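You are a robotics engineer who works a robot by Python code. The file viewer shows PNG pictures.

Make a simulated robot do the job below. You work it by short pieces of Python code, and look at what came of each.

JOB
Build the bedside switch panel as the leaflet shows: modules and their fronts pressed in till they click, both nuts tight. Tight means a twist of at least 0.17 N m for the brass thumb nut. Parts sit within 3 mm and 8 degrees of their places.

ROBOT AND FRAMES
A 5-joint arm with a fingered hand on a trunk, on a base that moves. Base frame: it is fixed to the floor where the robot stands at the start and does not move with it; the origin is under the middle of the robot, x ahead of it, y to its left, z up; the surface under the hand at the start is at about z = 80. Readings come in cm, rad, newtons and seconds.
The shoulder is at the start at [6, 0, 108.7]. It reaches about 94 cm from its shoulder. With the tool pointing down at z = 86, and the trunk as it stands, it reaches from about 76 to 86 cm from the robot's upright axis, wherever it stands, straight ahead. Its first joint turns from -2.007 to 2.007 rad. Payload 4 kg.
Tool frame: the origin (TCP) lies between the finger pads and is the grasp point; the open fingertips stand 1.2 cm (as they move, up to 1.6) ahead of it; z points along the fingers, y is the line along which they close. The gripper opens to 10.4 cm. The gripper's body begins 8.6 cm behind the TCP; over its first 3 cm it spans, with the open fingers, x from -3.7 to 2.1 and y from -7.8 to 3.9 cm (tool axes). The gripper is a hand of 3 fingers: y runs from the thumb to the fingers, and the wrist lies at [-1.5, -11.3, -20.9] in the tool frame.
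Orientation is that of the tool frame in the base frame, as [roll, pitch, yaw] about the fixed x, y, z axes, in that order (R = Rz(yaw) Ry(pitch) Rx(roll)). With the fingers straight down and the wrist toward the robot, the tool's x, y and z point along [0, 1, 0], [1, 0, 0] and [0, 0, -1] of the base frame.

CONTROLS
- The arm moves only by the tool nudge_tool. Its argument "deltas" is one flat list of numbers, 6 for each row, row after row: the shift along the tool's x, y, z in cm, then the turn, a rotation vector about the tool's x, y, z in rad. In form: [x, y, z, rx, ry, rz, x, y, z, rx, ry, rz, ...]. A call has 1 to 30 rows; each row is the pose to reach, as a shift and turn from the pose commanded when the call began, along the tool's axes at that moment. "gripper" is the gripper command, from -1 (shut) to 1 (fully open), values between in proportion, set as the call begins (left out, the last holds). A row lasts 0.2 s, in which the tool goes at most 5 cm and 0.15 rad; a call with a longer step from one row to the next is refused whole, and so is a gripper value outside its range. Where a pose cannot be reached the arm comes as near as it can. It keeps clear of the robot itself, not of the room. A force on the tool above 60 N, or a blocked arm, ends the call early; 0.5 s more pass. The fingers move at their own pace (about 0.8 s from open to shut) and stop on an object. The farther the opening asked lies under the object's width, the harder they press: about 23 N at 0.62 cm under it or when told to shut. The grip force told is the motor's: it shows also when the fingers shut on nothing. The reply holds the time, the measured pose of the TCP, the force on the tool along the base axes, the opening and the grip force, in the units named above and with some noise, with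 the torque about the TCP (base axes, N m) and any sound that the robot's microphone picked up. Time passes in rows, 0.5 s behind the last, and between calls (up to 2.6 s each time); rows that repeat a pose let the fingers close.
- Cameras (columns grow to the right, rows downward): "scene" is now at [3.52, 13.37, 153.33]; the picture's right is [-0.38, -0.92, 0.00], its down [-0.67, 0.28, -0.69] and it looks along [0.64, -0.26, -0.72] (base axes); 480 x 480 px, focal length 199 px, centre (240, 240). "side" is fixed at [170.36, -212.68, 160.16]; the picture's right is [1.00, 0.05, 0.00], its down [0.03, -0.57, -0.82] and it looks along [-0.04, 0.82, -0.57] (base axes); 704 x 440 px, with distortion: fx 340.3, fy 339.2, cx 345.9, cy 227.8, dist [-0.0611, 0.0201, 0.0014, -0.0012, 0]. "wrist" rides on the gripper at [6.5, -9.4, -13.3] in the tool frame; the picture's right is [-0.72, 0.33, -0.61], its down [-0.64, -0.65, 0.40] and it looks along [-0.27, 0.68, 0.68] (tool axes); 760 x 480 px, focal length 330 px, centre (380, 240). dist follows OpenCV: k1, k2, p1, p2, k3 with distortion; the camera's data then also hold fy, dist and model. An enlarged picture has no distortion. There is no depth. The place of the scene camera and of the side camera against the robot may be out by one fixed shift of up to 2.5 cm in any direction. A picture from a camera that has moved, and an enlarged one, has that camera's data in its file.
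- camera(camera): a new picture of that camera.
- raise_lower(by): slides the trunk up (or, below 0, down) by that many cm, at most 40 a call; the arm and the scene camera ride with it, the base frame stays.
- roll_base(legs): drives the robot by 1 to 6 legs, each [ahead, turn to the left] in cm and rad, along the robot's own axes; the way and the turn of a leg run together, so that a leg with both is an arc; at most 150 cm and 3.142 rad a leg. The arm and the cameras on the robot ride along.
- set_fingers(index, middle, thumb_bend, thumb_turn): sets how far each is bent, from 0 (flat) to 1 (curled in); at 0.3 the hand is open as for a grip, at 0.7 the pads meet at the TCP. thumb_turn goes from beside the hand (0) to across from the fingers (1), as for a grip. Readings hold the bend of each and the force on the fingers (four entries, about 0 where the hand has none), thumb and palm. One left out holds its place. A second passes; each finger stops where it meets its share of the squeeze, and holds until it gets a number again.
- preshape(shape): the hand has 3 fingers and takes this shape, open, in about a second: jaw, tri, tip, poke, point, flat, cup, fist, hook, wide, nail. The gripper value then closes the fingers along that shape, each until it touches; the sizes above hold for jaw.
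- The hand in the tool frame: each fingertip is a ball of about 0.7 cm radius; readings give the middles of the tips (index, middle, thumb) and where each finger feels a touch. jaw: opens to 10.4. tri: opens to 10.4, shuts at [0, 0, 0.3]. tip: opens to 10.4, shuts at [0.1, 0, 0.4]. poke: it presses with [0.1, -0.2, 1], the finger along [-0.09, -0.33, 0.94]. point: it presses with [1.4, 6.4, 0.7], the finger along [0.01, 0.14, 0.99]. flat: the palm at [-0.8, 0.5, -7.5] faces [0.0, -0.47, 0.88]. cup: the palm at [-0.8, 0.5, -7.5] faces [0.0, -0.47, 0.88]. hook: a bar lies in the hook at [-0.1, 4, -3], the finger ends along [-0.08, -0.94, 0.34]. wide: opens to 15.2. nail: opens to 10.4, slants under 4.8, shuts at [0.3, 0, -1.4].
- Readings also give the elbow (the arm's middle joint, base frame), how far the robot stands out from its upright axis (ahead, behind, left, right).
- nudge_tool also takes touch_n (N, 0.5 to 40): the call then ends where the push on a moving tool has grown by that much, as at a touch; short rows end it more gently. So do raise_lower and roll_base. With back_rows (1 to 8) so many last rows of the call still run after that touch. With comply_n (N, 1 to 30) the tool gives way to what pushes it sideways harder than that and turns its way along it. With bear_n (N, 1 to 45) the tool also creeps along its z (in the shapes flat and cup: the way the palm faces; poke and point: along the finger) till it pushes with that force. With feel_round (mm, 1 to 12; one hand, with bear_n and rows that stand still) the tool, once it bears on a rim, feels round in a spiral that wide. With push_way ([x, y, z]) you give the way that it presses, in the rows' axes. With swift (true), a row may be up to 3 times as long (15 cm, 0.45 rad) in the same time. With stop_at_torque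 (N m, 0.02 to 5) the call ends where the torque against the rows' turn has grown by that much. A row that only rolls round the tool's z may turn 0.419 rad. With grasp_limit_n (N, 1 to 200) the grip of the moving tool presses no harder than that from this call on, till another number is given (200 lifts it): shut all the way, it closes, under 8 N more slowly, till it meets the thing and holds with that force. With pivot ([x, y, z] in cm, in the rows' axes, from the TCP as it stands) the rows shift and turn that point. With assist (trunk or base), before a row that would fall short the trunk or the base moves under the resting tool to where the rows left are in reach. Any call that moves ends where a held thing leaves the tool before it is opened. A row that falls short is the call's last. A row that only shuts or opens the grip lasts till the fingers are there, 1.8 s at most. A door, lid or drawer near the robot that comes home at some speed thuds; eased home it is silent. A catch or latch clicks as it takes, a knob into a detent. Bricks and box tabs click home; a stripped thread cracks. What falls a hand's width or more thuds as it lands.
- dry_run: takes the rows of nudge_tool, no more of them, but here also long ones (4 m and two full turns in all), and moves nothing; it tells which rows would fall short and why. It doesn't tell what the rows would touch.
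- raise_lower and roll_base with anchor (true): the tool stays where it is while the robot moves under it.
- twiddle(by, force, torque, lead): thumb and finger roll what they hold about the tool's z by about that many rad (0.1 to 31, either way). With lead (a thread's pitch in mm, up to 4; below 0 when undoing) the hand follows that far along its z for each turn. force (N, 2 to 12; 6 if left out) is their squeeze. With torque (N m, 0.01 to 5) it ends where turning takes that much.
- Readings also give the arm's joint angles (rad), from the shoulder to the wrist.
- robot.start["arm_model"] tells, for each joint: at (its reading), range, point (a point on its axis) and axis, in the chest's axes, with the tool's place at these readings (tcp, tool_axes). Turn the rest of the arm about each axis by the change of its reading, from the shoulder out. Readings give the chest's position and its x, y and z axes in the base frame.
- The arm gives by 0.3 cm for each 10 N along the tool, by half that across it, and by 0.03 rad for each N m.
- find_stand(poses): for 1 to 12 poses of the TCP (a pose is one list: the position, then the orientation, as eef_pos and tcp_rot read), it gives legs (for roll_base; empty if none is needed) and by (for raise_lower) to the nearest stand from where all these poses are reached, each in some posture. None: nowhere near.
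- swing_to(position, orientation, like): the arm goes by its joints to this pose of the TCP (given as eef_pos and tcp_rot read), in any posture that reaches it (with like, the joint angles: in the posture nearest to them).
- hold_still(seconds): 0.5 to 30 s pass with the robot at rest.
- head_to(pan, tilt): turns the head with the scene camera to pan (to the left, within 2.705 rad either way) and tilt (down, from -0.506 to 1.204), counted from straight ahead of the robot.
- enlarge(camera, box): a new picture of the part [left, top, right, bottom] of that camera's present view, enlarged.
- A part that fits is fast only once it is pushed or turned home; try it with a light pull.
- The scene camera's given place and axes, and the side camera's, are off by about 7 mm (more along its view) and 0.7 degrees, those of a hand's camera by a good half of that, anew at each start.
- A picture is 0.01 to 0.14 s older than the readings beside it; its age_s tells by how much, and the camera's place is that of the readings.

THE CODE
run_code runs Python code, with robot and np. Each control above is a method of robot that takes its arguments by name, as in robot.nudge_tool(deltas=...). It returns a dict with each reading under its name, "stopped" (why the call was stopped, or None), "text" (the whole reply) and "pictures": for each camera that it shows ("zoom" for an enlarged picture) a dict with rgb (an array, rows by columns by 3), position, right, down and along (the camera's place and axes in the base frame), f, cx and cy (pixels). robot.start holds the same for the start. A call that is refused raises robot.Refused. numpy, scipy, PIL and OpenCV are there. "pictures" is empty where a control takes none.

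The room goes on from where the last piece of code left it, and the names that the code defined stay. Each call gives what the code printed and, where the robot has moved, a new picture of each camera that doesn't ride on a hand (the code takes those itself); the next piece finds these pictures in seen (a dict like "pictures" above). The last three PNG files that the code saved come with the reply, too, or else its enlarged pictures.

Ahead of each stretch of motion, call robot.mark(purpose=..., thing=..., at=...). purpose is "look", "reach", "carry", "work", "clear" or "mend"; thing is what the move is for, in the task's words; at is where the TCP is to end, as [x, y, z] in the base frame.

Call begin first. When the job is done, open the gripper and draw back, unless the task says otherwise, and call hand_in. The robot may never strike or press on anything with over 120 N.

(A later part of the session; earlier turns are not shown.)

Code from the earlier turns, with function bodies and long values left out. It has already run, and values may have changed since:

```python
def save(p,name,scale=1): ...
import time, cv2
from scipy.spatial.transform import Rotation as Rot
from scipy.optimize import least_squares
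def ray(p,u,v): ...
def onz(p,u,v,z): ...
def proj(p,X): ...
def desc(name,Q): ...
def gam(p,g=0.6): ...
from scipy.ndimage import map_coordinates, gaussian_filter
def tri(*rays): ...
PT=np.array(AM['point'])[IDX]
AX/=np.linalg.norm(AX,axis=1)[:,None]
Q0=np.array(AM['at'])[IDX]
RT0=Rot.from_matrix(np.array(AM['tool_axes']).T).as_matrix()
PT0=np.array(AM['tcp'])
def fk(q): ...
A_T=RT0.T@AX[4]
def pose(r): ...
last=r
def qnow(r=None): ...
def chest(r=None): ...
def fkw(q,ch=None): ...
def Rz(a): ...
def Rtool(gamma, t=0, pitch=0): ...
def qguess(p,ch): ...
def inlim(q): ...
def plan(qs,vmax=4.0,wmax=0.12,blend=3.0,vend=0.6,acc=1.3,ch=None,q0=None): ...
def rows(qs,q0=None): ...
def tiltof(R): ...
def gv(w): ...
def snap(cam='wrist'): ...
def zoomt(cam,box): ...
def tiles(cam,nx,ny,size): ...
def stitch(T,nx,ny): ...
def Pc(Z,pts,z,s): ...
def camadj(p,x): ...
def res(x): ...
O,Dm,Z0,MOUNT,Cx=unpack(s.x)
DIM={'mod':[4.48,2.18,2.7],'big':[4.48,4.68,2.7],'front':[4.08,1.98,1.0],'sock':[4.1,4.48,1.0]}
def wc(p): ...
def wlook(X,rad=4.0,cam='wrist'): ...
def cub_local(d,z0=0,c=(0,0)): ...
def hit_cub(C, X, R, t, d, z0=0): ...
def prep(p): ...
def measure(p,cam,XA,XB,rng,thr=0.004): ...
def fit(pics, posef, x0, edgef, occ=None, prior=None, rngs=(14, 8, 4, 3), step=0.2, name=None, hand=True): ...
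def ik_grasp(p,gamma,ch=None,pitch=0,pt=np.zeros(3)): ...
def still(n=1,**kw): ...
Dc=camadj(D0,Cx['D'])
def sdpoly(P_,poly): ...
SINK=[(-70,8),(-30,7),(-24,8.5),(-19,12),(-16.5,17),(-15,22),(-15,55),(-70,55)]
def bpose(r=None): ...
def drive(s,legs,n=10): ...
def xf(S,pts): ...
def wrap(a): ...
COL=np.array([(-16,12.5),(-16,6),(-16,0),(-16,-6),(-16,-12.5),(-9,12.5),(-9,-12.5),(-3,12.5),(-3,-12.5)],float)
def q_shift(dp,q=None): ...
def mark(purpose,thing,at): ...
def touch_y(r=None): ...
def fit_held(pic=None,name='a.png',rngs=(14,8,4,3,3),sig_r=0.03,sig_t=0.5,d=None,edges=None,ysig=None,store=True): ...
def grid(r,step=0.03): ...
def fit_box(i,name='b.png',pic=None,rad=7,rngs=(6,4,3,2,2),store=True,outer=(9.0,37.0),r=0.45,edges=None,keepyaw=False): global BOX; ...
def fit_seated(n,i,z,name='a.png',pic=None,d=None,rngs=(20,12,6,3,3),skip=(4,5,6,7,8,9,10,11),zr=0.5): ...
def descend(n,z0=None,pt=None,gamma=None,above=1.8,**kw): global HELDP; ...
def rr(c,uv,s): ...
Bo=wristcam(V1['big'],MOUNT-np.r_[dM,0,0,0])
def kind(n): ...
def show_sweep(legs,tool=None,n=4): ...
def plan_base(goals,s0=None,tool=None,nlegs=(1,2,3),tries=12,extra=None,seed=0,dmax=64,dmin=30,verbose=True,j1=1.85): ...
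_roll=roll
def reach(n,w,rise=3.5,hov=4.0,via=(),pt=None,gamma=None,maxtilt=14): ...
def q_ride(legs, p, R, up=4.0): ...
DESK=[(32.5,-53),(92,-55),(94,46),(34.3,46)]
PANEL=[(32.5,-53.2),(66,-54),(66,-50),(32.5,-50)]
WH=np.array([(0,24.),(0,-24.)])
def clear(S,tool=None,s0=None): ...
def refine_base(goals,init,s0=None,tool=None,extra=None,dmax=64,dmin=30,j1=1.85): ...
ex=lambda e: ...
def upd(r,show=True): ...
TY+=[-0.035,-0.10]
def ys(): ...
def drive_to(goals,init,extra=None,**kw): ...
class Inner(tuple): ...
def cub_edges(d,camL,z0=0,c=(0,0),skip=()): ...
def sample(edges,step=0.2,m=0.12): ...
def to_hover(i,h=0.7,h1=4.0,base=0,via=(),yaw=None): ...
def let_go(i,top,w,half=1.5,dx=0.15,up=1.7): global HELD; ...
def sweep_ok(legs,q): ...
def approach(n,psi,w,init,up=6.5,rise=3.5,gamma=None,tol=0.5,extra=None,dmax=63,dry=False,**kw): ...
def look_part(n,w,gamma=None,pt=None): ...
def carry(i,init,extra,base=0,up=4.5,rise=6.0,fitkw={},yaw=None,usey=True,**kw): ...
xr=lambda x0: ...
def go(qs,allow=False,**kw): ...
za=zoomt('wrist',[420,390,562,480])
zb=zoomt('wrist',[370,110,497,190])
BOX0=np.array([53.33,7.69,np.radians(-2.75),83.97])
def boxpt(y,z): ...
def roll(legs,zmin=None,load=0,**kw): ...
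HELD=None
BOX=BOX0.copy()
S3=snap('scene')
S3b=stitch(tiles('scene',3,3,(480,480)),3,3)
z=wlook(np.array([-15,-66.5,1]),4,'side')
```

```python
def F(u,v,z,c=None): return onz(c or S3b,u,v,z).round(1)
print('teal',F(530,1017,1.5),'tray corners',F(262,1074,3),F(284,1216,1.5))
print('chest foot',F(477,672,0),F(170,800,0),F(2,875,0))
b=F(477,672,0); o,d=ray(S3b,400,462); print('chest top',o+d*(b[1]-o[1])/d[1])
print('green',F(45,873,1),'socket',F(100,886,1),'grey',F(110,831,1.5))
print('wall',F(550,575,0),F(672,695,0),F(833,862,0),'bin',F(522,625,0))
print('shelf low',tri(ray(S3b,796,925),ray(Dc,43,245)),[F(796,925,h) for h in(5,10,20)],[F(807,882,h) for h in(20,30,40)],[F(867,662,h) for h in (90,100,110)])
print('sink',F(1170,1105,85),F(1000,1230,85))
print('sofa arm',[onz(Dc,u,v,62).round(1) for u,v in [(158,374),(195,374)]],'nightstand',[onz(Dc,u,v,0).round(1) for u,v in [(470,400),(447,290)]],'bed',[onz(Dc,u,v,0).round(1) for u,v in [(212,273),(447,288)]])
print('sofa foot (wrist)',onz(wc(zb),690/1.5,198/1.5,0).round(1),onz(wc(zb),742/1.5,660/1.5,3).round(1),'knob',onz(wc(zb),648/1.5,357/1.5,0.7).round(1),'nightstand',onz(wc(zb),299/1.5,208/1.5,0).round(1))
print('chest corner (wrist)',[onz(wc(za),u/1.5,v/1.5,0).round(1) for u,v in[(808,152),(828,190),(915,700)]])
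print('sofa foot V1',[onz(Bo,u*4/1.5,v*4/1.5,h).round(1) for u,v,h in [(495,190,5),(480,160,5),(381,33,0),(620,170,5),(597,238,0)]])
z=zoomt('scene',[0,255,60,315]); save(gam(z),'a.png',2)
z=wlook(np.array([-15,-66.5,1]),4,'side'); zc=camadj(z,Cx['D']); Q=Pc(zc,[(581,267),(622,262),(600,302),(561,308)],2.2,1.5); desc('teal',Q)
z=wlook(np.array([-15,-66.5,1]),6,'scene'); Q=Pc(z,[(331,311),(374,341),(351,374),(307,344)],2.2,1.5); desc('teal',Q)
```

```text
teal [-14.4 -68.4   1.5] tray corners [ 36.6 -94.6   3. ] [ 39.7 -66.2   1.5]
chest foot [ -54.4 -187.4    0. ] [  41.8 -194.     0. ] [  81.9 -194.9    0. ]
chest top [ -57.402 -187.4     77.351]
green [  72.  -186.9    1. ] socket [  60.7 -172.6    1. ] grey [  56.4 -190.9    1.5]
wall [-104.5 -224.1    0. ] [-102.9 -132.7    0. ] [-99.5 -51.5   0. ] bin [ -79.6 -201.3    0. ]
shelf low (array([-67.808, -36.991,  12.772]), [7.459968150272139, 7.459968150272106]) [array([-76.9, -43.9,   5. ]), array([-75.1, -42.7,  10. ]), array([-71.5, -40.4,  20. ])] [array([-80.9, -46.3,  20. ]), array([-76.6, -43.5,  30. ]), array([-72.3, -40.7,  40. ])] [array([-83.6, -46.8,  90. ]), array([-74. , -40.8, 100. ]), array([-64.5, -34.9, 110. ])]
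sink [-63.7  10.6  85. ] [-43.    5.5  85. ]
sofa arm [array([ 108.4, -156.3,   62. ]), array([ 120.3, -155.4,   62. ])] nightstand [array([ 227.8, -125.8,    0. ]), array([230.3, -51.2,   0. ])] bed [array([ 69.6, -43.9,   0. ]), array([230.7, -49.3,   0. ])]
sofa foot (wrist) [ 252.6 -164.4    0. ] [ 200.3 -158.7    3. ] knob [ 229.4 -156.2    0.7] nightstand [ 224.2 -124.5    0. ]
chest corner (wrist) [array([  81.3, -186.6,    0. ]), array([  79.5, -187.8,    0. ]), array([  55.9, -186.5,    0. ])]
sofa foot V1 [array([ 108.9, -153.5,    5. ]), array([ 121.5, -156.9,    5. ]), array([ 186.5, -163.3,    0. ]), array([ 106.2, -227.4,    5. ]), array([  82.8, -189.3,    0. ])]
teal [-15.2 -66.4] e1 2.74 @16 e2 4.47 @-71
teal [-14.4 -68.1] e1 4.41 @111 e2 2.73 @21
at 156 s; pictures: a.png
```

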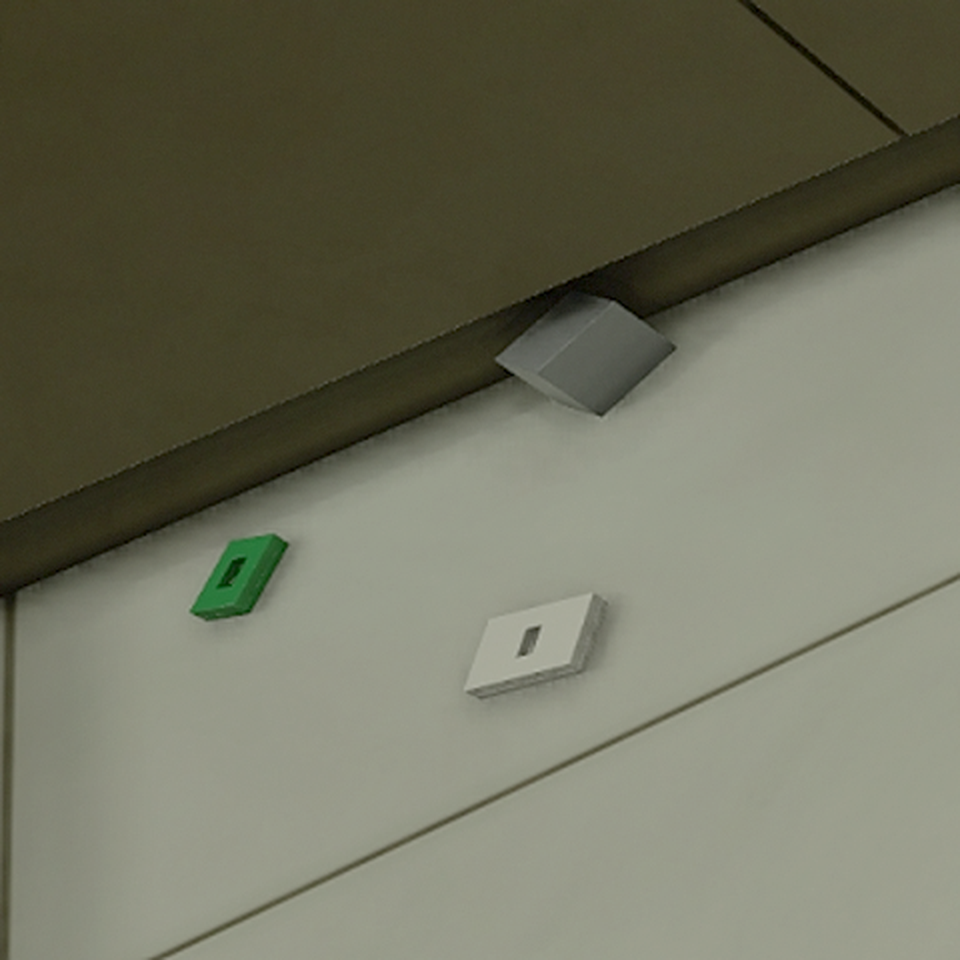

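```python
OBST={
'desk_top':([(30.8,-52.5),(91,-55),(93,44),(33.4,46)],76,80),
'desk_body':([(32.5,-53),(65,-54),(67,45),(34.3,46)],0,77),
'desk_shelf':([(65,-54),(91,-55),(93,44),(67,45)],60,77),
'bed':([(66,-46),(232,-52),(235,45),(69,50)],0,48),
'night':([(224,-127),(268,-127),(268,-48),(226,-48)],0,75),
'sofa':([(104,-240),(262,-245),(262,-160),(106,-153)],0,88),
'chest':([(-56,-232),(83,-236),(82,-186),(-55,-181)],0,105),
'bin':([(-95,-215),(-66,-215),(-66,-186),(-95,-186)],0,30),
'wallW':([(-130,-250),(-102,-250),(-95,60),(-130,60)],0,250),
'wallS':([(-130,-260),(280,-260),(280,-236),(-130,-226)],0,250),
'wallE':([(262,-260),(290,-260),(290,60),(266,60)],0,250),
'wallN':([(-130,54),(280,42),(280,80),(-130,80)],0,250),
'shelves':([(-100,-44),(-72,-44),(-70,55),(-100,55)],0,200),
'sink':(SINK,62,86),'ped':([(-56,26),(-31,26),(-31,55),(-56,55)],0,65),'tap':([(-70,34),(-16,46),(-16,55),(-70,55)],86,200),
'towel':([(-5,43),(60,43),(60,55),(-5,55)],62,101),
'leaf1':([(67,-14),(88,-14),(88,31),(69.5,31)],80,86),'leaf2':([(70,-14),(88,-14),(88,31),(72.5,31)],86,96),'leaf3':([(75,-14),(88,-14),(88,31),(77.5,31)],96,108),
'box':([(47.8,-10.9),(56.8,-11.3),(58.6,25.8),(49.6,26.2)],80,86.1),
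'tray':([(33,-93),(79,-98),(84,-66),(38,-62)],0,5)}
FLOOR={'teal':(-15.2,-66.5),'redF':(92.6,-106.8),'greenF':(69,-180),'socketF':(58,-167.4),'grey':(54,-184),'knob':(229,-156),'blue':(73,-98)}
def sd3(P_,ob):
    poly,z0,z1=ob; d=sdpoly(P_[:,:2],poly); dz=np.maximum(z0-P_[:,2],P_[:,2]-z1)
    return np.where((d>0)&(dz>0),np.hypot(d,dz),np.maximum(d,dz))
def joints(q):
    R=np.eye(3); p=np.zeros(3); out=[]
    for i in range(5):
        out.append(R@PT[i]+p); Ri=Rot.from_rotvec(AX[i]*(q[i]-Q0[i])).as_matrix(); p=p+R@(PT[i]-Ri@PT[i]); R=R@Ri
    return out,R@PT0+p,R@RT0
HANDS=np.array([[-1.5,-5.3,-12.9,4.2],[-1.2,-3,-10.8,2.9],[-1.6,-0.5,-9,2.1],[0.2,-0.5,-9,2.1],[0,-5.4,-7,1.9],[6.5,-9.4,-13.3,2.8],[4,-9,-15.5,2],
 [1.3,3.6,-4.6,1.2],[-1.8,3.6,-4.6,1.2],[0,-4,-3.5,1.2]])
LOADS=np.zeros((0,4))
def spheres(q,tips=None):
    J,p,R=joints(q); S,E,W=J[1],J[2],J[3]; o=[np.r_[S+(E-S)*s,6.5] for s in(.3,.65,1)]+[np.r_[E+(W-E)*s,r] for s,r in((.25,5.5),(.5,5),(.75,4.6),(1,4.6))]+[np.r_[W+R@A_T*5,4.5]]
    T=np.array(last['fingertips']) if tips is None else tips; H=np.vstack([HANDS,np.c_[T,np.full(len(T),0.8)],LOADS])
    return np.vstack([o,np.c_[H[:,:3]@R.T+p,H[:,3]]])
SN=['up1','up2','elbow','f1','f2','f3','wrist','flange','palm0','palm1','palmR','palmL','thumbbase','cam','bracket','knI','knM','thumbIP','index','middle','thumb']+['load']*60
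def arm_gap(q,ch=None,skip=(),floor=True,ntips=True):
    pc,Rc=ch or chest(); B=spheres(q); P_=B[:,:3]@Rc.T+pc; best=(99,'','')
    m=np.ones(len(B),bool)
    if not ntips: m[18:]=False
    for k,ob in OBST.items():
        if k in skip: continue
        d=np.where(m,sd3(P_,ob)-B[:,3],99); best=min(best,(round(float(d.min()),1),k,SN[d.argmin()]))
    if floor: d=np.where(m,P_[:,2]-B[:,3],99); best=min(best,(round(float(d.min()),1),'floor',SN[d.argmin()]))
    d=np.where(m,np.maximum(np.linalg.norm(P_[:,:2]-pc[:2],axis=1)-28.6,P_[:,2]-27)-B[:,3],99); best=min(best,(round(float(d.min()),1),'own base',SN[d.argmin()]))
    return best
BODY=np.array([(16,17),(16,-10),(16,3),(0,19),(-11,17),(-3,-12)],float)
def clear(S,tool=None,s0=None,zc=None):
    # tool: None, or the arm's joint angles while riding
    zc=(ZC if ZC is not None else chest()[0][2]) if zc is None else zc; n=len(S); C=S[:,:2]
    trav=np.zeros(n) if s0 is None else np.linalg.norm(C-s0[:2],axis=1)+12*np.abs(S[:,2]-s0[2])
    def gaps(S):
        n=len(S); C=S[:,:2]; g=[]
        g.append(sdpoly(C,DESK)-28.6-np.interp(C[:,1],[-40,-15],[7.5,3.0]))
        g.append(sdpoly(xf(S,WH),PANEL).reshape(n,-1).min(1)-8.6-4)
        g.append(np.min([sdpoly(C,OBST[k][0])-28.6-(5 if k=='tray' else 4 if k=='wallN' else 7) for k in OBST if OBST[k][1]<30 and not k.startswith('desk')],0))
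        g.append(sdpoly(xf(S,COL),SINK).reshape(n,-1).min(1)-1.8)
        g.append(np.min([sdpoly(xf(S,COL),OBST[k][0]).reshape(n,-1).min(1)-4 for k in('desk_top','towel')],0))
        Pb=xf(S,BODY); g.append(np.min([sdpoly(Pb,OBST[k][0]).reshape(n,-1).min(1)-3 for k in (('towel','sink','desk_top') if zc<106 else ('towel',))],0))
        if FLOOR: g.append(np.min([np.linalg.norm(C-np.array(v),axis=1) for v in FLOOR.values()],0)-28.6-8)
        if tool is not None and len(tool)==5:
            B=SPH[0]; P_=np.c_[xf(S,B[:,:2]),np.tile(B[:,2]+zc,n)]; rr_=np.tile(B[:,3],n); lo=(B[:,2]-B[:,3]).min()+zc
            g.append(np.min([(sd3(P_,ob)-rr_).reshape(n,-1).min(1)-(1.5 if k in('box','desk_top') else 4) for k,ob in OBST.items() if ob[2]>lo-6],0))
        return np.array(g)
    if tool is not None and len(tool)==5 and (SPH[1] is None or not np.array_equal(SPH[1],tool)): SPH[0],SPH[1]=spheres(np.array(tool)),np.array(tool)
    G=gaps(S)
    if s0 is not None: G=G-np.minimum(0,gaps(s0[None])-0.15+0.2*trav[None])
    return G.ravel()
SPH=[None,None]; ZC=None
def tool_in_base(p=None): SPH[1]=None; return qnow()
def show_sweep(legs,q=None,n=3):
    q=qnow() if q is None else q; S=drive(bpose(),legs,n); T=xf(S,fk(q)[0][None,:2]); zc=chest()[0][2]
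    for s,t in zip(S,T): print('  base %6.1f %6.1f %4.0f  tool %6.1f %6.1f'%(s[0],s[1],np.degrees(s[2]),t[0],t[1]),arm_gap(q,(np.r_[s[:2],zc],Rz(s[2]))))
def sweep_ok(legs,q):
    SPH[1]=None; return clear(drive(bpose(),legs,20)[1:],q,bpose()).min()>-0.3
def roll(legs,load=0,**kw):
    assert not last.get('stopped'),'last call was stopped'
    assert np.linalg.norm(np.array(last['contact_force'])+[0,0,load])<3.5,'hand in contact'
    assert sweep_ok(legs,qnow()),'sweep not clear'; assert arm_gap(qnow())[0]>1.2,arm_gap(qnow())
    r=_roll(legs,**kw); assert not r['stopped'],'base stopped'; assert 'heard' not in r,r['heard']; return r
BOX[3]=83.97
print(arm_gap(qnow()))
gt=(np.array([-15.2,-66.5,1.1]),Rtool(np.radians(-70),np.radians(2)))
legs=refine_base([(*gt,np.radians(2))],[[-12,-0.1],[-42,-1.2]],tool=qnow(),dmax=50,dmin=34); show_sweep(legs)
```

```text
(3.7, 'box', 'index')
legs [[-13.9, -1.0097], [-36.88, 0.074]] cost 68 viol -0.333 end [-36.9 -28.1] 37 [(-3.9, 33.9, 108)]
Traceback (most recent call last):
  File "code71", line 85, in <module>
    legs=refine_base([(*gt,np.radians(2))],[[-12,-0.1],[-42,-1.2]],tool=qnow(),dmax=50,dmin=34); show_sweep(legs)
                                                                                                 ~~~~~~~~~~^^^^^^
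  File "code71", line 73, in show_sweep
    q=qnow() if q is None else q; S=drive(bpose(),legs,n); T=xf(S,fk(q)[0][None,:2]); zc=chest()[0][2]
                                    ~~~~~^^^^^^^^^^^^^^^^
  File "code26", line 16, in drive
    for a,t in legs:
               ^^^^
TypeError: 'NoneType' object is not iterable
at 156 s; pictures: none, as the robot has not moved
```

```python
t0=time.time()
gt=(np.array([-15.2,-66.5,1.1]),Rtool(np.radians(-70),np.radians(1)))
for init in ([[-12,-0.1],[-42,-1.5]],[[-20,-0.3],[-25,-1.6]],[[-14,-0.9],[-34,0],[0,-0.8]]):
    legs=refine_base([(*gt,np.radians(1.5))],init,tool=qnow(),dmax=50,dmin=33)
    if legs: show_sweep(legs); LG=legs
print(time.time()-t0)
```

```text
legs [[-11.93, -0.908], [-38.69, -0.0598]] cost 67 viol -0.209 end [-36.2 -28.9] 35 [(-2.7, 32.7, 106)]
legs [[-47.24, -1.6915], [-5.38, -0.7479]] cost 89 viol -0.000 end [-35.9 -20.9] -50 [(-1.5, 33.0, 21)]
  base   -0.1    4.5   90  tool   53.4    8.5 (3.7, 'box', 'index')
  base   -4.4  -10.4   58  tool   43.0  -35.7 (9.6, 'desk_top', 'index')
  base  -16.0  -20.8   26  tool   10.6  -67.4 (25.9, 'desk_top', 'thumb')
  base  -31.3  -23.4   -7  tool  -33.8  -76.9 (36.8, 'shelves', 'elbow')
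  base  -33.0  -22.9  -21  tool  -48.7  -74.2 (27.9, 'shelves', 'f3')
  base  -34.6  -22.1  -35  tool  -62.4  -68.0 (16.6, 'shelves', 'wrist')
  base  -35.9  -20.9  -50  tool  -74.2  -58.5 (4.3, 'shelves', 'wrist')
legs [[-43.68, -1.5649], [-6.71, -0.4408], [-2.11, -0.4337]] cost 88 viol -0.000 end [-35.9 -20.9] -50 [(-1.5, 33.0, 21)]
  base   -0.1    4.5   90  tool   53.4    8.5 (3.7, 'box', 'index')
  base   -3.8   -9.4   60  tool   44.6  -32.6 (9.6, 'desk_top', 'index')
  base  -13.9  -19.7   30  tool   16.5  -63.9 (20.2, 'desk_top', 'thumb')
  base  -27.8  -23.5    1  tool  -23.4  -77.0 (41.9, 'sink', 'up1')
  base  -30.0  -23.4   -8  tool  -33.5  -76.9 (37.7, 'shelves', 'f1')
  base  -32.2  -22.9  -16  tool  -43.5  -75.3 (31.3, 'shelves', 'f2')
  base  -34.3  -22.1  -25  tool  -53.2  -72.3 (24.1, 'shelves', 'f3')
  base  -34.9  -21.8  -33  tool  -60.8  -68.7 (17.8, 'shelves', 'wrist')
  base  -35.4  -21.4  -41  tool  -67.9  -64.1 (11.1, 'shelves', 'wrist')
  base  -35.9  -20.9  -50  tool  -74.2  -58.5 (4.3, 'shelves', 'wrist')
9.661356210708618
at 156 s; pictures: none, as the robot has not moved
```

```python
legs=[[-47.24,-1.6915],[-5.38,-0.7479]]
mark('mend','teal module',[-15.2,-66.5,1.5])
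roll(legs[:1])
l2=refine_base([(*gt,np.radians(1.5))],legs[1:],dmax=50,dmin=33) or refine_base([(*gt,np.radians(2.5))],[[-3,-0.3],[-2.4,-0.45]],dmax=50,dmin=32.5)
e=drive(bpose(),l2)[-1]
for zc in (48.8,53.8,58.8,63.8,68.8):
    ch=(np.r_[e[:2],zc],Rz(e[2])); q,er=ik_grasp(np.array([-15.2,-66.5,11]),np.radians(-70),ch=ch); q2,_=ik_grasp(np.array([-15.2,-66.5,1.4]),np.radians(-70),ch=ch)
    print(zc,q,er,arm_gap(q,ch),q2,arm_gap(q2,ch,ntips=False)); 
    print('   ',robot.dry_run(deltas=rows([q,q2]))['text'].split('\n')[0])
```

```text
clock 160.2 | eef_pos [-33.06, -76.93, 90.68] | contact_force [-0.4, 0.0, -0.3] | moment [0.0, -0.01, 0.0] | width 9.65 | grasp_force 0.0 | stopped: None
    {'stops so far': 2, 'cut short': 'leg 1'}
base [-31.02 -23.29] -6.2 planned [-31.3  -23.35] -6.7 read [-30.88, -23.19, -0.105]
legs [[-5.71, -0.7705]] cost 22 viol -0.000 end [-35.9 -20.6] -50 [(-1.5, 33.2, 20)]
48.8 [ 0.337  0.889  2.232 -0.625  0.007] 2.7092844346877867e-14 (5.7, 'own base', 'wrist') [ 0.337  1.189  2.049 -0.742  0.007] (3.7, 'floor', 'thumbIP')
    would fall short: row 1 (row 1: the arm can't take that pose from this posture; short by 55.9 cm and 1.152 rad; another posture of the arm reaches the last pose; with assist the robot looks for a place from which the rows are in reach)
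53.8 [ 0.337  1.048  2.145 -0.697  0.007] 3.209025394341081e-14 (5.7, 'own base', 'wrist') [ 0.337  1.339  1.927 -0.77   0.007] (3.7, 'floor', 'thumbIP')
    would fall short: row 1 (row 1: the arm can't take that pose from this posture; short by 58.0 cm and 1.169 rad; another posture of the arm reaches the last pose; with assist the robot looks for a place from which the rows are in reach)
58.8 [ 0.337  1.201  2.04  -0.746  0.007] 4.402813937254513e-13 (5.7, 'own base', 'wrist') [ 0.337  1.486  1.787 -0.777  0.007] (3.7, 'floor', 'thumbIP')
    would fall short: row 1 (row 1: the arm can't take that pose from this posture; short by 59.8 cm and 1.169 rad; another posture of the arm reaches the last pose; with assist the robot looks for a place from which the rows are in reach)
63.8 [ 0.337  1.351  1.917 -0.772  0.007] 1.731160932713481e-11 (5.7, 'own base', 'wrist') [ 0.337  1.633  1.626 -0.764  0.007] (3.7, 'floor', 'thumbIP')
    would fall short: row 1 (row 1: the arm can't take that pose from this posture; short by 61.9 cm and 1.169 rad; another posture of the arm reaches the last pose; with assist the robot looks for a place from which the rows are in reach)
68.8 [ 0.337  1.498  1.775 -0.777  0.007] 2.813138297017588e-14 (5.7, 'own base', 'wrist') [ 0.337  1.784  1.44  -0.728  0.007] (3.7, 'floor', 'thumbIP')
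    would fall short: row 1 (row 1: the arm can't take that pose from this posture; short by 63.6 cm and 1.152 rad; another posture of the arm reaches the last pose; with assist the robot looks for a place from which the rows are in reach)
at 160 s; pictures: scene, side
```

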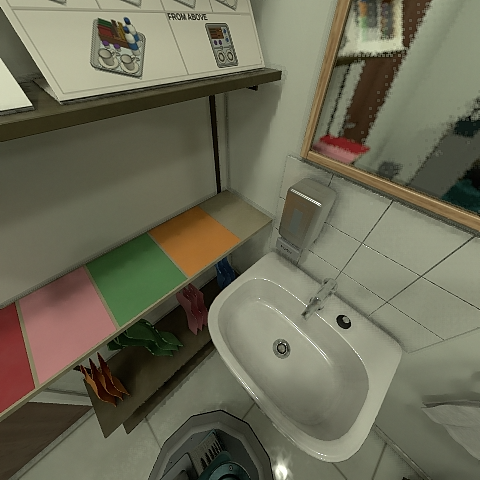

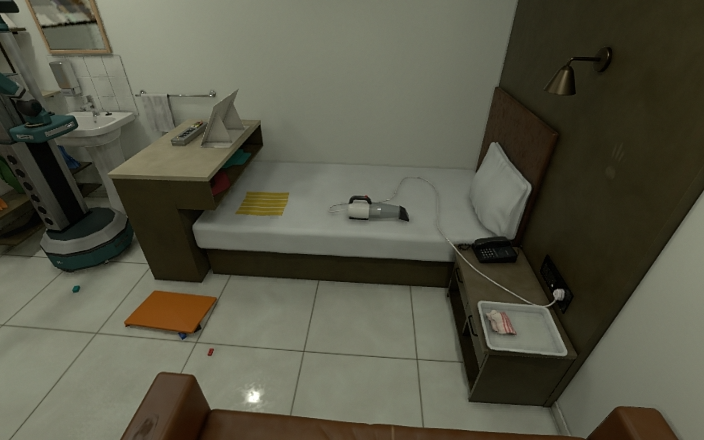

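```python
def dry(qs,**pk):
    path=plan(qs,**pk); path=path if len(path)<=30 else [path[int(i)] for i in np.linspace(0,len(path)-1,30)]
    return robot.dry_run(deltas=rows(path))['text'].split('\n')[0]
for zc in (53.8,63.8,68.8):
    ch=(np.r_[e[:2],zc],Rz(e[2])); q,er=ik_grasp(np.array([-15.2,-66.5,11]),np.radians(-70),ch=ch); q2,_=ik_grasp(np.array([-15.2,-66.5,1.4]),np.radians(-70),ch=ch)
    qm=(qnow()+q)/2
    print(zc,dry([qm,q,q2]))
```

```text
53.8 every row is in reach
63.8 every row is in reach
68.8 every row is in reach
at 163 s; pictures: scene, side
```

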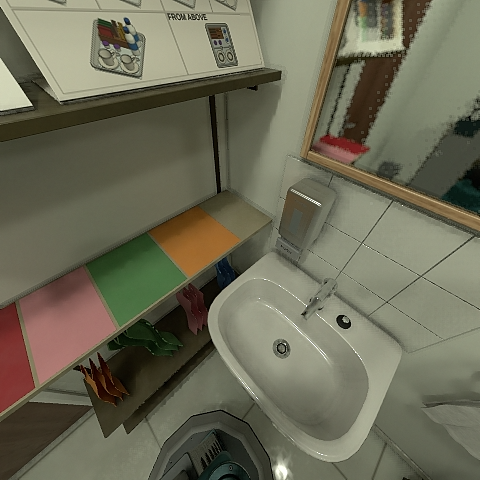

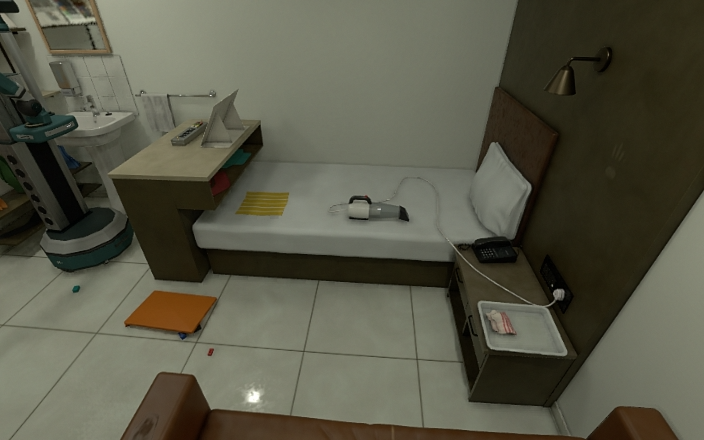

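```python
def path_gap(path,skip=(),tipskip=('desk_top','box','tray','floor')):
    ch=chest(); g=min(arm_gap(q,ch,skip=skip,ntips=False) for q in path)
    g2=min(arm_gap(q,ch,skip=tuple(skip)+tuple(tipskip),floor='floor' not in tipskip) for q in path); return min(g,g2)
def go(qs,dry=False,hold=0,pk={},allow=False,gap=1.0,skip=(),tipskip=('desk_top','box','tray','floor'),**kw):
    path=plan(qs,**pk); g=path_gap(path,skip,tipskip)
    if dry: print(len(path),g,robot.dry_run(deltas=rows(path[:30]))['text'].split('\n')[0]); return
    assert g[0]>gap,('path too close',g); path+=[path[-1]]*hold; assert len(path)<=30,len(path)
    t=robot.dry_run(deltas=rows(path)); assert 'every row is in reach' in t['text'],t['text']
    r=upd(robot.nudge_tool(deltas=rows(path),**kw))
    if r['stopped'] and not allow and 'touch_n' not in kw: raise RuntimeError('move stopped: '+r['stopped'])
    if 'thud' in str(r.get('heard')): raise RuntimeError('heard '+r['heard'])
    return r
def jway(qb,n=3,qa=None):
    qa=qnow() if qa is None else qa; return [qa+(qb-qa)*s for s in np.linspace(0,1,n+1)[1:]]
FAST=dict(vmax=4.8,wmax=0.14,blend=6,acc=1.6)
def trunk(by,gap=2.0,**kw):
    pc,Rc=chest(); g=min(arm_gap(qnow(),(pc+[0,0,by*s],Rc)) for s in np.linspace(0.1,1,10)); assert g[0]>gap,g
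    r=upd(robot.raise_lower(by=float(by),**kw)); assert not r['stopped']; assert 'heard' not in r; return r
def upd(r,show=True):
    global last
    if 'eef_pos' in r: last=r
    T=r.get('touch')
    if T and T[2] is not None and (T[0] is not None or T[1] is not None): TY.append(touch_y(r)[0])
    else: TY.clear()
    if show:
        s='t%.0f p%s F%s w%.2f g%.0f'%(r['clock'],r['eef_pos'],r.get('mean force',r['contact_force']),r['width'],r['grasp_force'])
        for k in('touch','heard','stopped','cut short'):
            if r.get(k): s+=' %s: %s'%(k,str(r[k])[:110])
        print(s)
    return r
upd(robot.head_to(pan=-0.3,tilt=0.95))
ch=(np.r_[e[:2],68.8],Rz(e[2])); q,er=ik_grasp(np.array([-15.2,-66.5,11]),np.radians(-70),ch=ch)
go(jway(q),pk=FAST)
roll(l2)
r=upd(robot.preshape(shape='tip')); print(r['fingertips'],r['bend'])
trunk(-40)
print(last['chest position'],last['trunk travel left (down, up)'],last['joint angles'])
save(gam(snap()),'a.png',1.5); save(gam(wlook(pose(last)[0]+[0,0,4],11,'side')),'b.png',1.5)
```

```text
t168 p[-33.06, -76.93, 90.68] F[0.0, -0.8, -0.2] w9.65 g0
t172 p[15.97, -41.69, 50.95] F[-0.5, 0.3, -0.8] w9.65 g0
t175 p[-15.2, -66.54, 50.77] F[-0.9, -0.1, -0.9] w9.65 g0
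base [-35.88 -20.55] -50.5 planned [-35.85 -20.53] -50.4 read [-35.7, -20.71, -0.881]
t176 p[-15.16, -66.52, 50.77] F[1.4, 0.9, 0.2] w9.42 g0
[[0.17, 5.41, 0.44], [-0.89, -0.38, -4.14], [0.04, -5.94, 0.21]] [0.32, 0.9, 0.34, 0.97]
t182 p[-15.15, -66.47, 10.79] F[0.0, -0.5, 0.4] w9.42 g0
[-35.85, -20.69, 68.67] [-20.0, 79.0] [0.337, 1.494, 0.0, 1.777, 0.0, -0.775, 0.007]
at 182 s; pictures: scene, side, a.png, b.png
```

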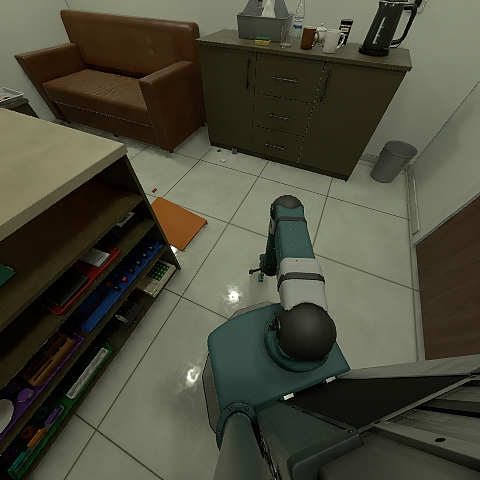

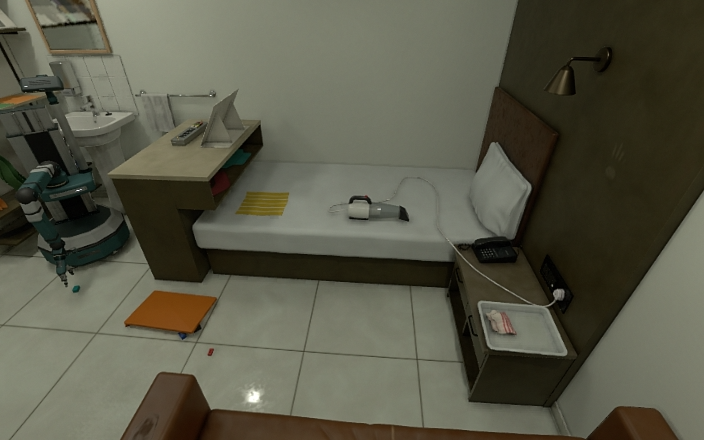

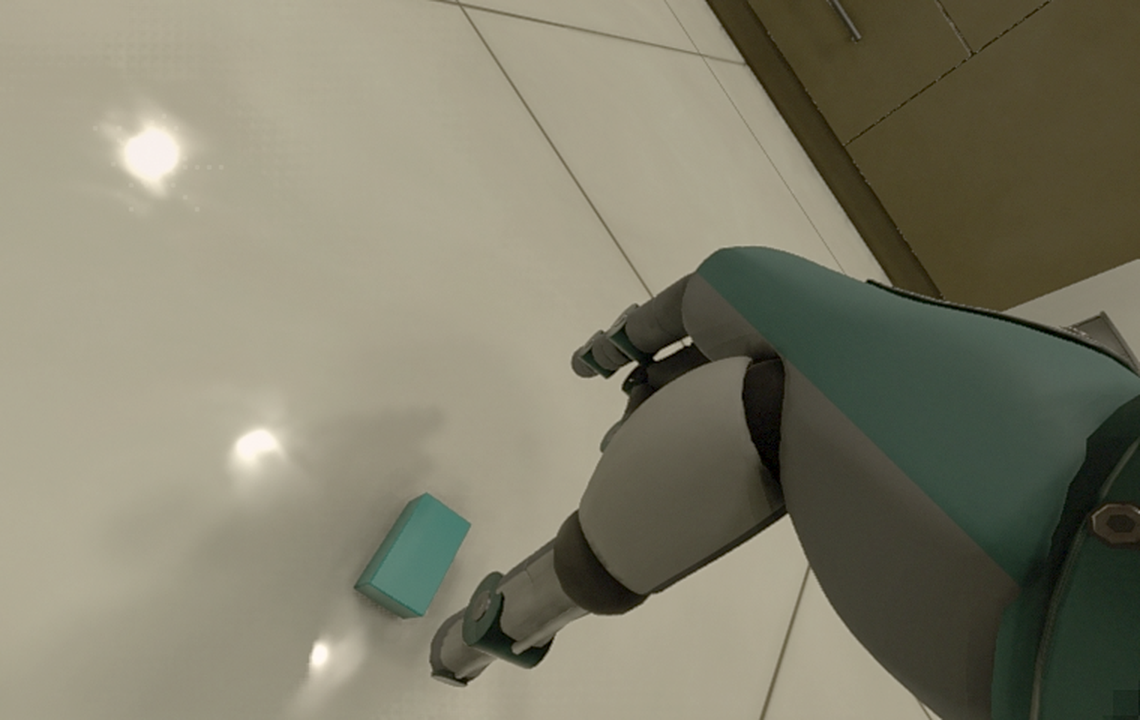

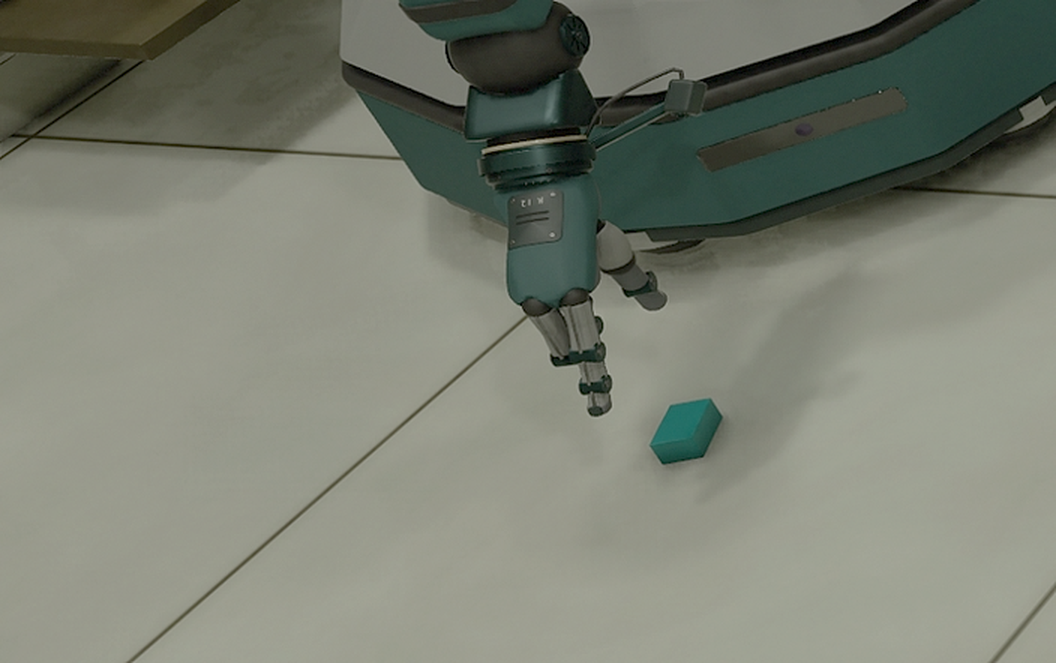

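```python
POSE={}
def Rx(a): return Rot.from_rotvec([a,0,0]).as_matrix()
def Ry(a): return Rot.from_rotvec([0,a,0]).as_matrix()
def set_rest(n,xy,yaw,Rrest,zs):
    d=DIM[kind(n)]; R=Rz(yaw)@Rrest; C=cub_local(d)@R.T; c=R@np.array([0,0,d[2]/2]); POSE[n]=(R,np.array([xy[0]-c[0],xy[1]-c[1],zs-C[:,2].min()]))
def cen(n): R,t=POSE[n]; return t+R[:,2]*DIM[kind(n)][2]/2
def others_occ(n):
    def occ(C,X):
        m=np.zeros(len(X),bool)
        for k,(R,t) in POSE.items():
            if k!=n and np.linalg.norm(t-POSE[n][1])<25: m|=hit_cub(C,X,R,t,np.array(DIM[kind(k)])+0.1,-0.05)
        return m
    return occ
def hand_balls(rd):
    T=np.array(rd['fingertips']); pt,Rt=pose(rd); out=[]
    for tip,base,r0,r1 in((T[2],[0,-5.4,-6.5],0.8,1.4),(T[0],[1.2,4.0,-5],0.8,1.1),(T[1],[-1.5,4,-5],0.8,1.1)):
        for s in np.linspace(0,1,8): out.append((pt+Rt@(tip+(np.array(base)-tip)*s),r0+(r1-r0)*min(1,2*s)))
    return out
def fit_part(n,r=0.6,dyaw=0,name='a.png',pic=None,rngs=(10,6,3,3),zs=0.05,tilt=False,rad=3.6,ef=None,minn=60):
    d=DIM[kind(n)]; R0,t0=POSE[n]; c0=cen(n); p=pic or wlook(c0,rad+r); cam=wc(p); occ=others_occ(n); ef=ef or (lambda c:cub_edges(d,c))
    def posef(x): R=Rot.from_rotvec([x[4],x[5],x[2]] if tilt else [0,0,x[2]]).as_matrix()@R0; return R,c0+np.array([x[0],x[1],x[3]])-R[:,2]*d[2]/2
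    g=prep(p); gy,gx=np.gradient(gaussian_filter(g,(1.2,1.2,0)),axis=(0,1)); H,W=g.shape[:2]; best=(-1,)
    for a in np.radians(np.arange(-dyaw,dyaw+0.1,1.5)):
        R,t=posef([0,0,a,0,0,0]); A,B=sample(ef(R.T@(cam['position']-t)),0.15); XA,XB=A@R.T+t,B@R.T+t
        u0=proj(cam,XA); tt=proj(cam,XB)-u0; tt/=np.linalg.norm(tt,axis=1)[:,None]; nn=np.c_[-tt[:,1],tt[:,0]]
        G=grid(r,max(0.035,r/25)); uv=np.round(proj(cam,(XA[None]+G[:,None]).reshape(-1,3))-.5).astype(int).reshape(len(G),-1,2)
        u=np.clip(uv[...,0],0,W-1); v=np.clip(uv[...,1],0,H-1); m=np.linalg.norm(gx[v,u]*nn[None,:,0:1]+gy[v,u]*nn[None,:,1:2],axis=2); sc=np.minimum(m,0.025).sum(1)
        if sc.max()>best[0]: best=(sc.max(),a,G[sc.argmax()])
    x0=[best[2][0],best[2][1],best[1],0]+([0,0] if tilt else [])
    x,info=fit([(p,cam)],posef,x0,ef,occ=occ,prior=lambda x:np.r_[np.repeat(x[3]/(zs*5),25),x[:2]/2.0,x[4:]/0.3],name=name,rngs=rngs,step=0.12)
    R,t=posef(x); print(n,'centre',t+R[:,2]*d[2]/2,'moved',x[[0,1,3]],'turn',np.degrees(np.r_[x[2],x[4:]]).round(1),'x axis az %.1f'%np.degrees(np.arctan2(R[1,0],R[0,0])),info['n'],info['inl'])
    assert info['n']>minn and info['inl']>0.6,'bad fit'; POSE[n]=(R,t); return p
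set_rest('teal',(-15.2,-66.5),np.radians(-70),Rx(np.pi/2),0); print(POSE['teal'][0][:,2])
p=fit_part('teal',r=1.2,dyaw=6)
```

```text
[-0.94  -0.342  0.   ]
teal centre [-15.893 -65.42    1.113] moved [-0.693  1.08   0.023] turn [-0.3] x axis az -70.3 161 0.85
at 185 s; pictures: a.png
```

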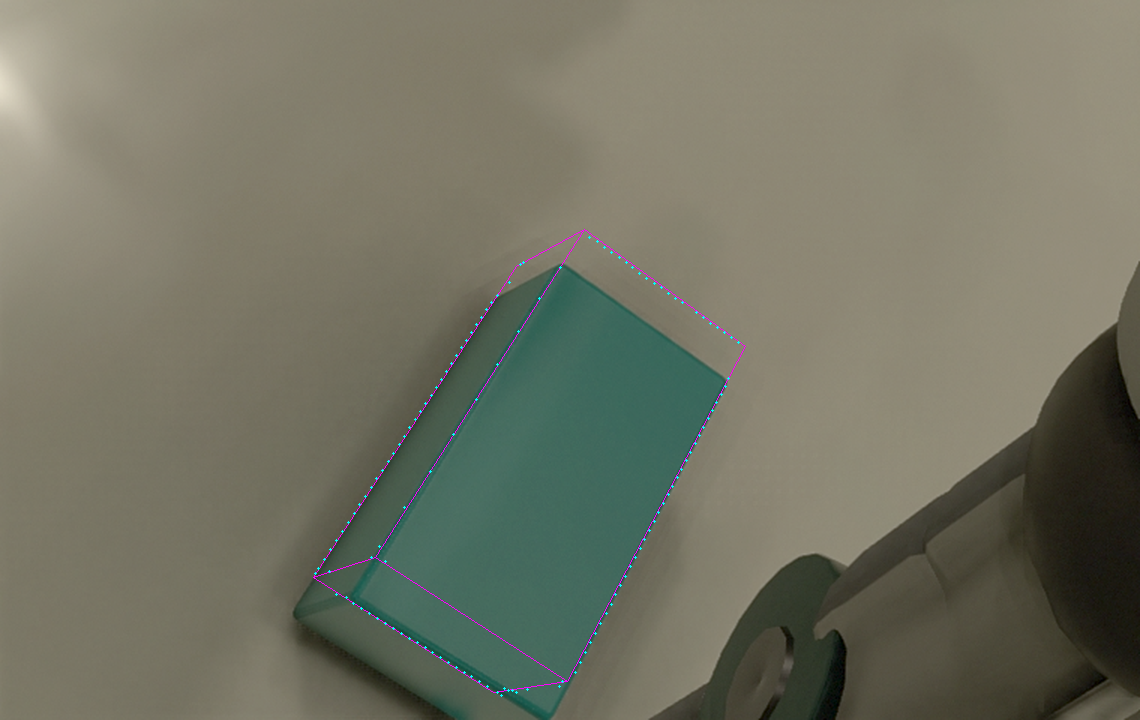

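```python
measure.__defaults__=(0.009,)
p=fit_part('teal',r=0.9,dyaw=3)
```

```text
teal centre [-16.063 -65.008   1.003] moved [-0.17   0.412 -0.11 ] turn [0.1] x axis az -70.1 200 0.8
at 187 s; pictures: a.png
```

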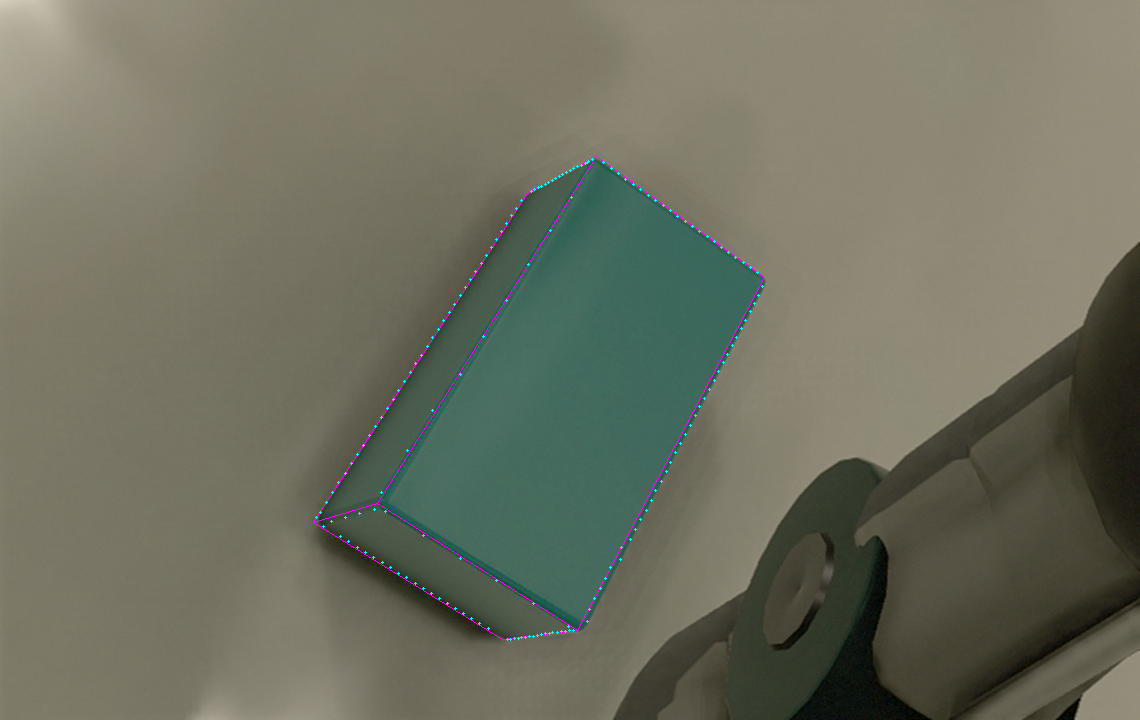

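```python
PTT=np.array([0.1,-0.05,0.36])
def grasp_q(n,gl,axis=0,pt=PTT,dz=0,back=0,ch=None):
    # gl: grasp point in the part's frame; the closing line runs along the part's given axis
    R,t=POSE[n]; X=R@np.array(gl,float)+t; y=R[:,axis].copy(); ch=ch or chest(); v=X[:2]-(ch[0]+ch[1]@[6,0,0])[:2]
    if y[:2]@v<0: y=-y
    g=np.arctan2(y[1],y[0]); pitch=-np.arcsin(y[2]); q,e=ik_grasp(X,g,ch=ch,pitch=pitch,pt=pt); assert e<0.02 and inlim(q),(e,q)
    if dz or back: q,e=ik_grasp(X+[0,0,dz]-fkw(q,ch)[1][:,2]*back,g,ch=ch,pitch=pitch,pt=pt); assert e<0.02
    return q
def take(n,gl,w,axis=0,pt=PTT,lim=14,above=2.5,back=0,tn=3.0,**kw):
    global HELDP
    qa=grasp_q(n,gl,axis,pt,dz=above,back=back); qb=grasp_q(n,gl,axis,pt); p,R=fkw(qb); print('tilt %.1f'%tiltof(R),arm_gap(qb,ntips=False))
    HELDP=dict(n=n,R=R.T@POSE[n][0],t=R.T@(POSE[n][1]-p))
    r=go([qa,qb],gripper=gv(w),pk=dict(vmax=1.8,vend=0.4,acc=0.7,blend=1.0),touch_n=tn,**kw); print('   tips',r['fingertips'],'miss',(pose(r)[0]-p).round(2))
    return r
def close(lim=14):
    global HELD
    r=still(2,gripper=-1,grasp_limit_n=lim); HELD=dict(HELDP); print('   forces',r['finger forces'],r['fingertips']); return r
r=take('teal',[0,0.15,2.0],6.0); assert not r['stopped']
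close(16)
r=go([q_shift([0,0,4])],pk=dict(vmax=1.2,acc=0.5)); print(r['finger forces'])
POSE.pop('teal'); FLOOR.pop('teal')
ph,_,_=fit_held(ysig=ys(),sig_r=0.1,rngs=(20,12,6,3,3))
```

```text
tilt -0.7 (3.8, 'floor', 'thumbIP')
t193 p[-16.75, -65.38, 1.7] F[-0.1, -0.2, -0.5] w6.02 g0
   tips [[0.17, 3.73, 0.44], [-0.92, -0.51, -4.69], [-0.06, -3.81, 0.27]] miss [-0.   -0.07  0.19]
t195 p[-16.75, -65.38, 1.7] F[0.24, -0.2, 0.12] w3.79 g16 touch: [[-0.13, 2.12, 0.39], None, [0.06, -2.36, 0.31]]
   forces [15.7, 0.0, 0.1, 0.0, 15.7, 0.1] [[-0.14, 2.51, 0.42], [-0.91, -0.43, -5.48], [0.07, -2.91, 0.31]]
t196 p[-16.72, -65.33, 5.75] F[-0.1, 0.3, -1.0] w3.82 g16 touch: [[-0.11, 2.02, 0.38], None, [-0.04, -2.42, 0.26]]
[15.7, 0.0, 0.1, 0.0, 15.7, 0.0]
held: grip pt [-0.09  -0.189  0.407] change [ 0.008 -0.139 -0.105] [ 3.955 -0.659  1.994] 163 0.8
at 196 s; pictures: scene, side, a.png
```

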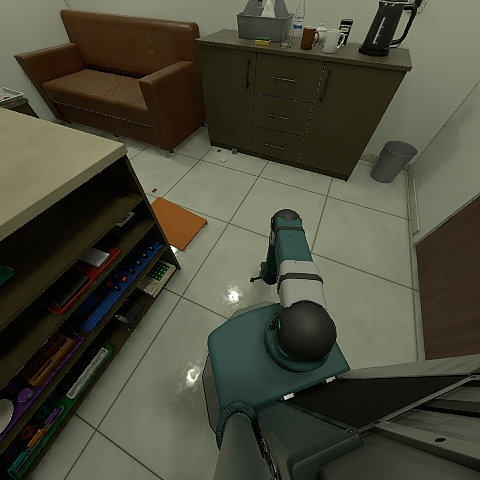

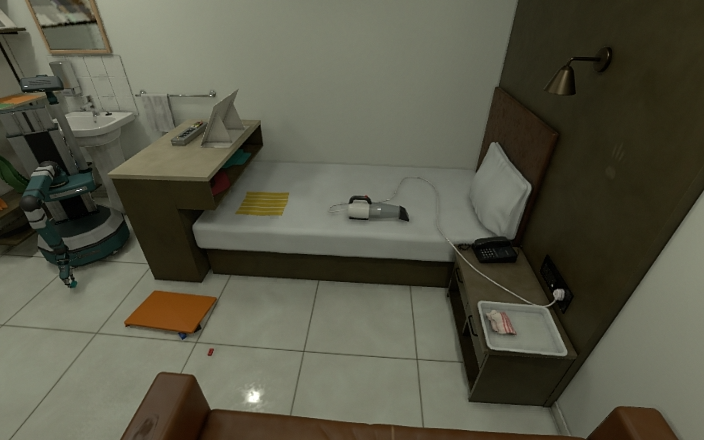

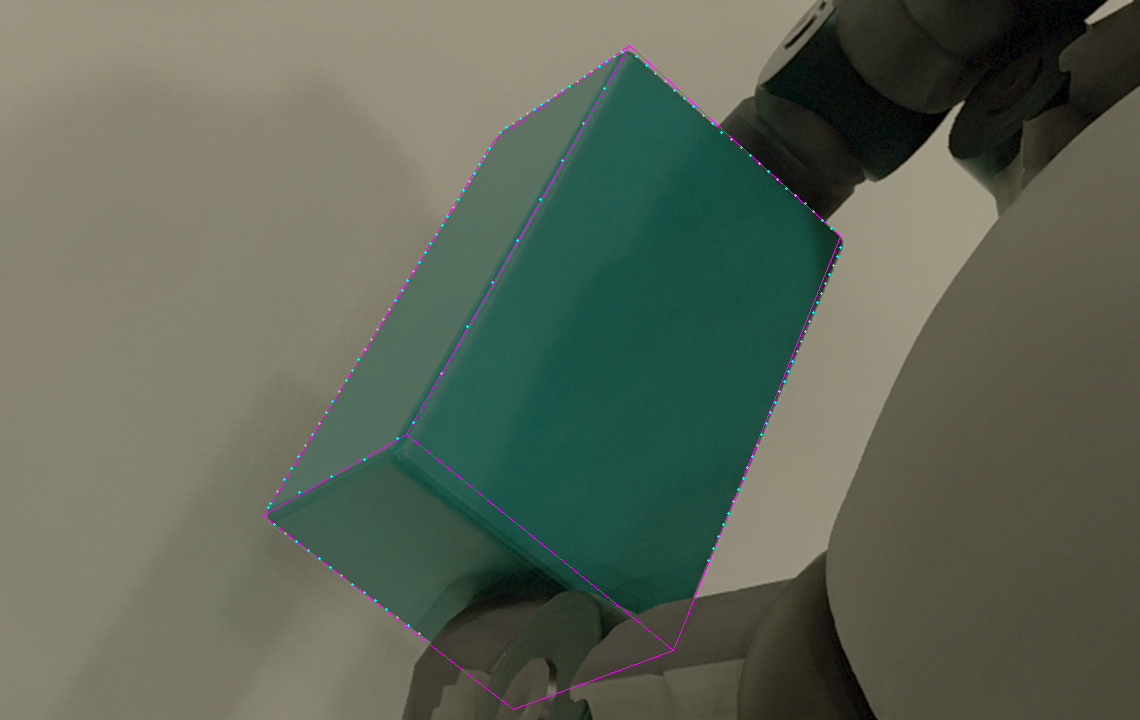

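```python
def q_tilted(X,t,pt=PTT,pitch=0,ch=None):
    # tool point pt at X, closing line level (or pitched), hand rolled by t about it; the yaw follows from the stand
    ch=ch or chest(); pt=np.array(pt,float)
    def f(q):
        p,R=fkw(q,ch); return np.r_[p+R@pt-X,30*(R[2,1]+np.sin(pitch)),30*wrap(np.arctan2(R[2,0],-R[2,2])-t)]
    q0=qguess(X,ch); q0[4]=t*1.1; q0[3]-=abs(t)*0.5; s=least_squares(f,q0); assert np.linalg.norm(s.fun)<0.02,s.fun; return s.x
def held_at(q,ch=None):
    p,R=fkw(q,ch); return R@HELD['R'],p+R@HELD['t']
def held_low(q,ch=None):
    R,t=held_at(q,ch); return (cub_local(DIM[kind(HELD['n'])])@R.T+t)[:,2].min()
def q_set(xy,t,zs,gap=0.0,pitch=0,ch=None):
    q=q_tilted(np.r_[xy,zs+3],t,pitch=pitch,ch=ch); dz=held_low(q,ch)-zs-gap; return q_tilted(np.r_[xy,zs+3-dz],t,pitch=pitch,ch=ch)
def level_pitch(xy,t,zs,axis=0):
    # the pitch that brings the held part's pinch axis level
    f=lambda a:held_at(q_set(xy,t,zs,pitch=a))[0][2,axis]; a=-f(0)/((f(0.05)-f(0))/0.05); return a
ZD=80.0
for t in (-70,-76,-82):
    a=level_pitch([41,-6],np.radians(t),ZD); q=q_set([41,-6],np.radians(t),ZD,0.05,pitch=a); R,tt=held_at(q)
    print(t,np.degrees(a).round(1),q,'up',R[:,2],'az %.0f'%np.degrees(np.arctan2(R[1,0],R[0,0])),arm_gap(q,ntips=False),fkw(q)[0],(fkw(q)[0]+fkw(q)[1]@HANDS[5,:3]))
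```

```text
-70 0.5 [-1.182  0.45   1.405 -0.002 -1.363] up [ 0.308 -0.148  0.94 ] az 64 (1.7, 'desk_top', 'knI') [40.736 -5.841 82.543] [23.602 -9.271 81.074]
-76 1.0 [-1.184  0.443  1.475 -0.142 -1.436] up [ 0.22 -0.1   0.97] az 65 (1.0, 'desk_top', 'knI') [40.713 -5.838 82.456] [23.861 -9.703 79.532]
-82 1.5 [-1.186  0.446  1.533 -0.281 -1.507] up [ 0.127 -0.056  0.99 ] az 66 (0.4, 'desk_top', 'knI') [40.695 -5.835 82.343] [ 24.246 -10.082  77.996]
at 196 s; pictures: none, as the robot has not moved
```

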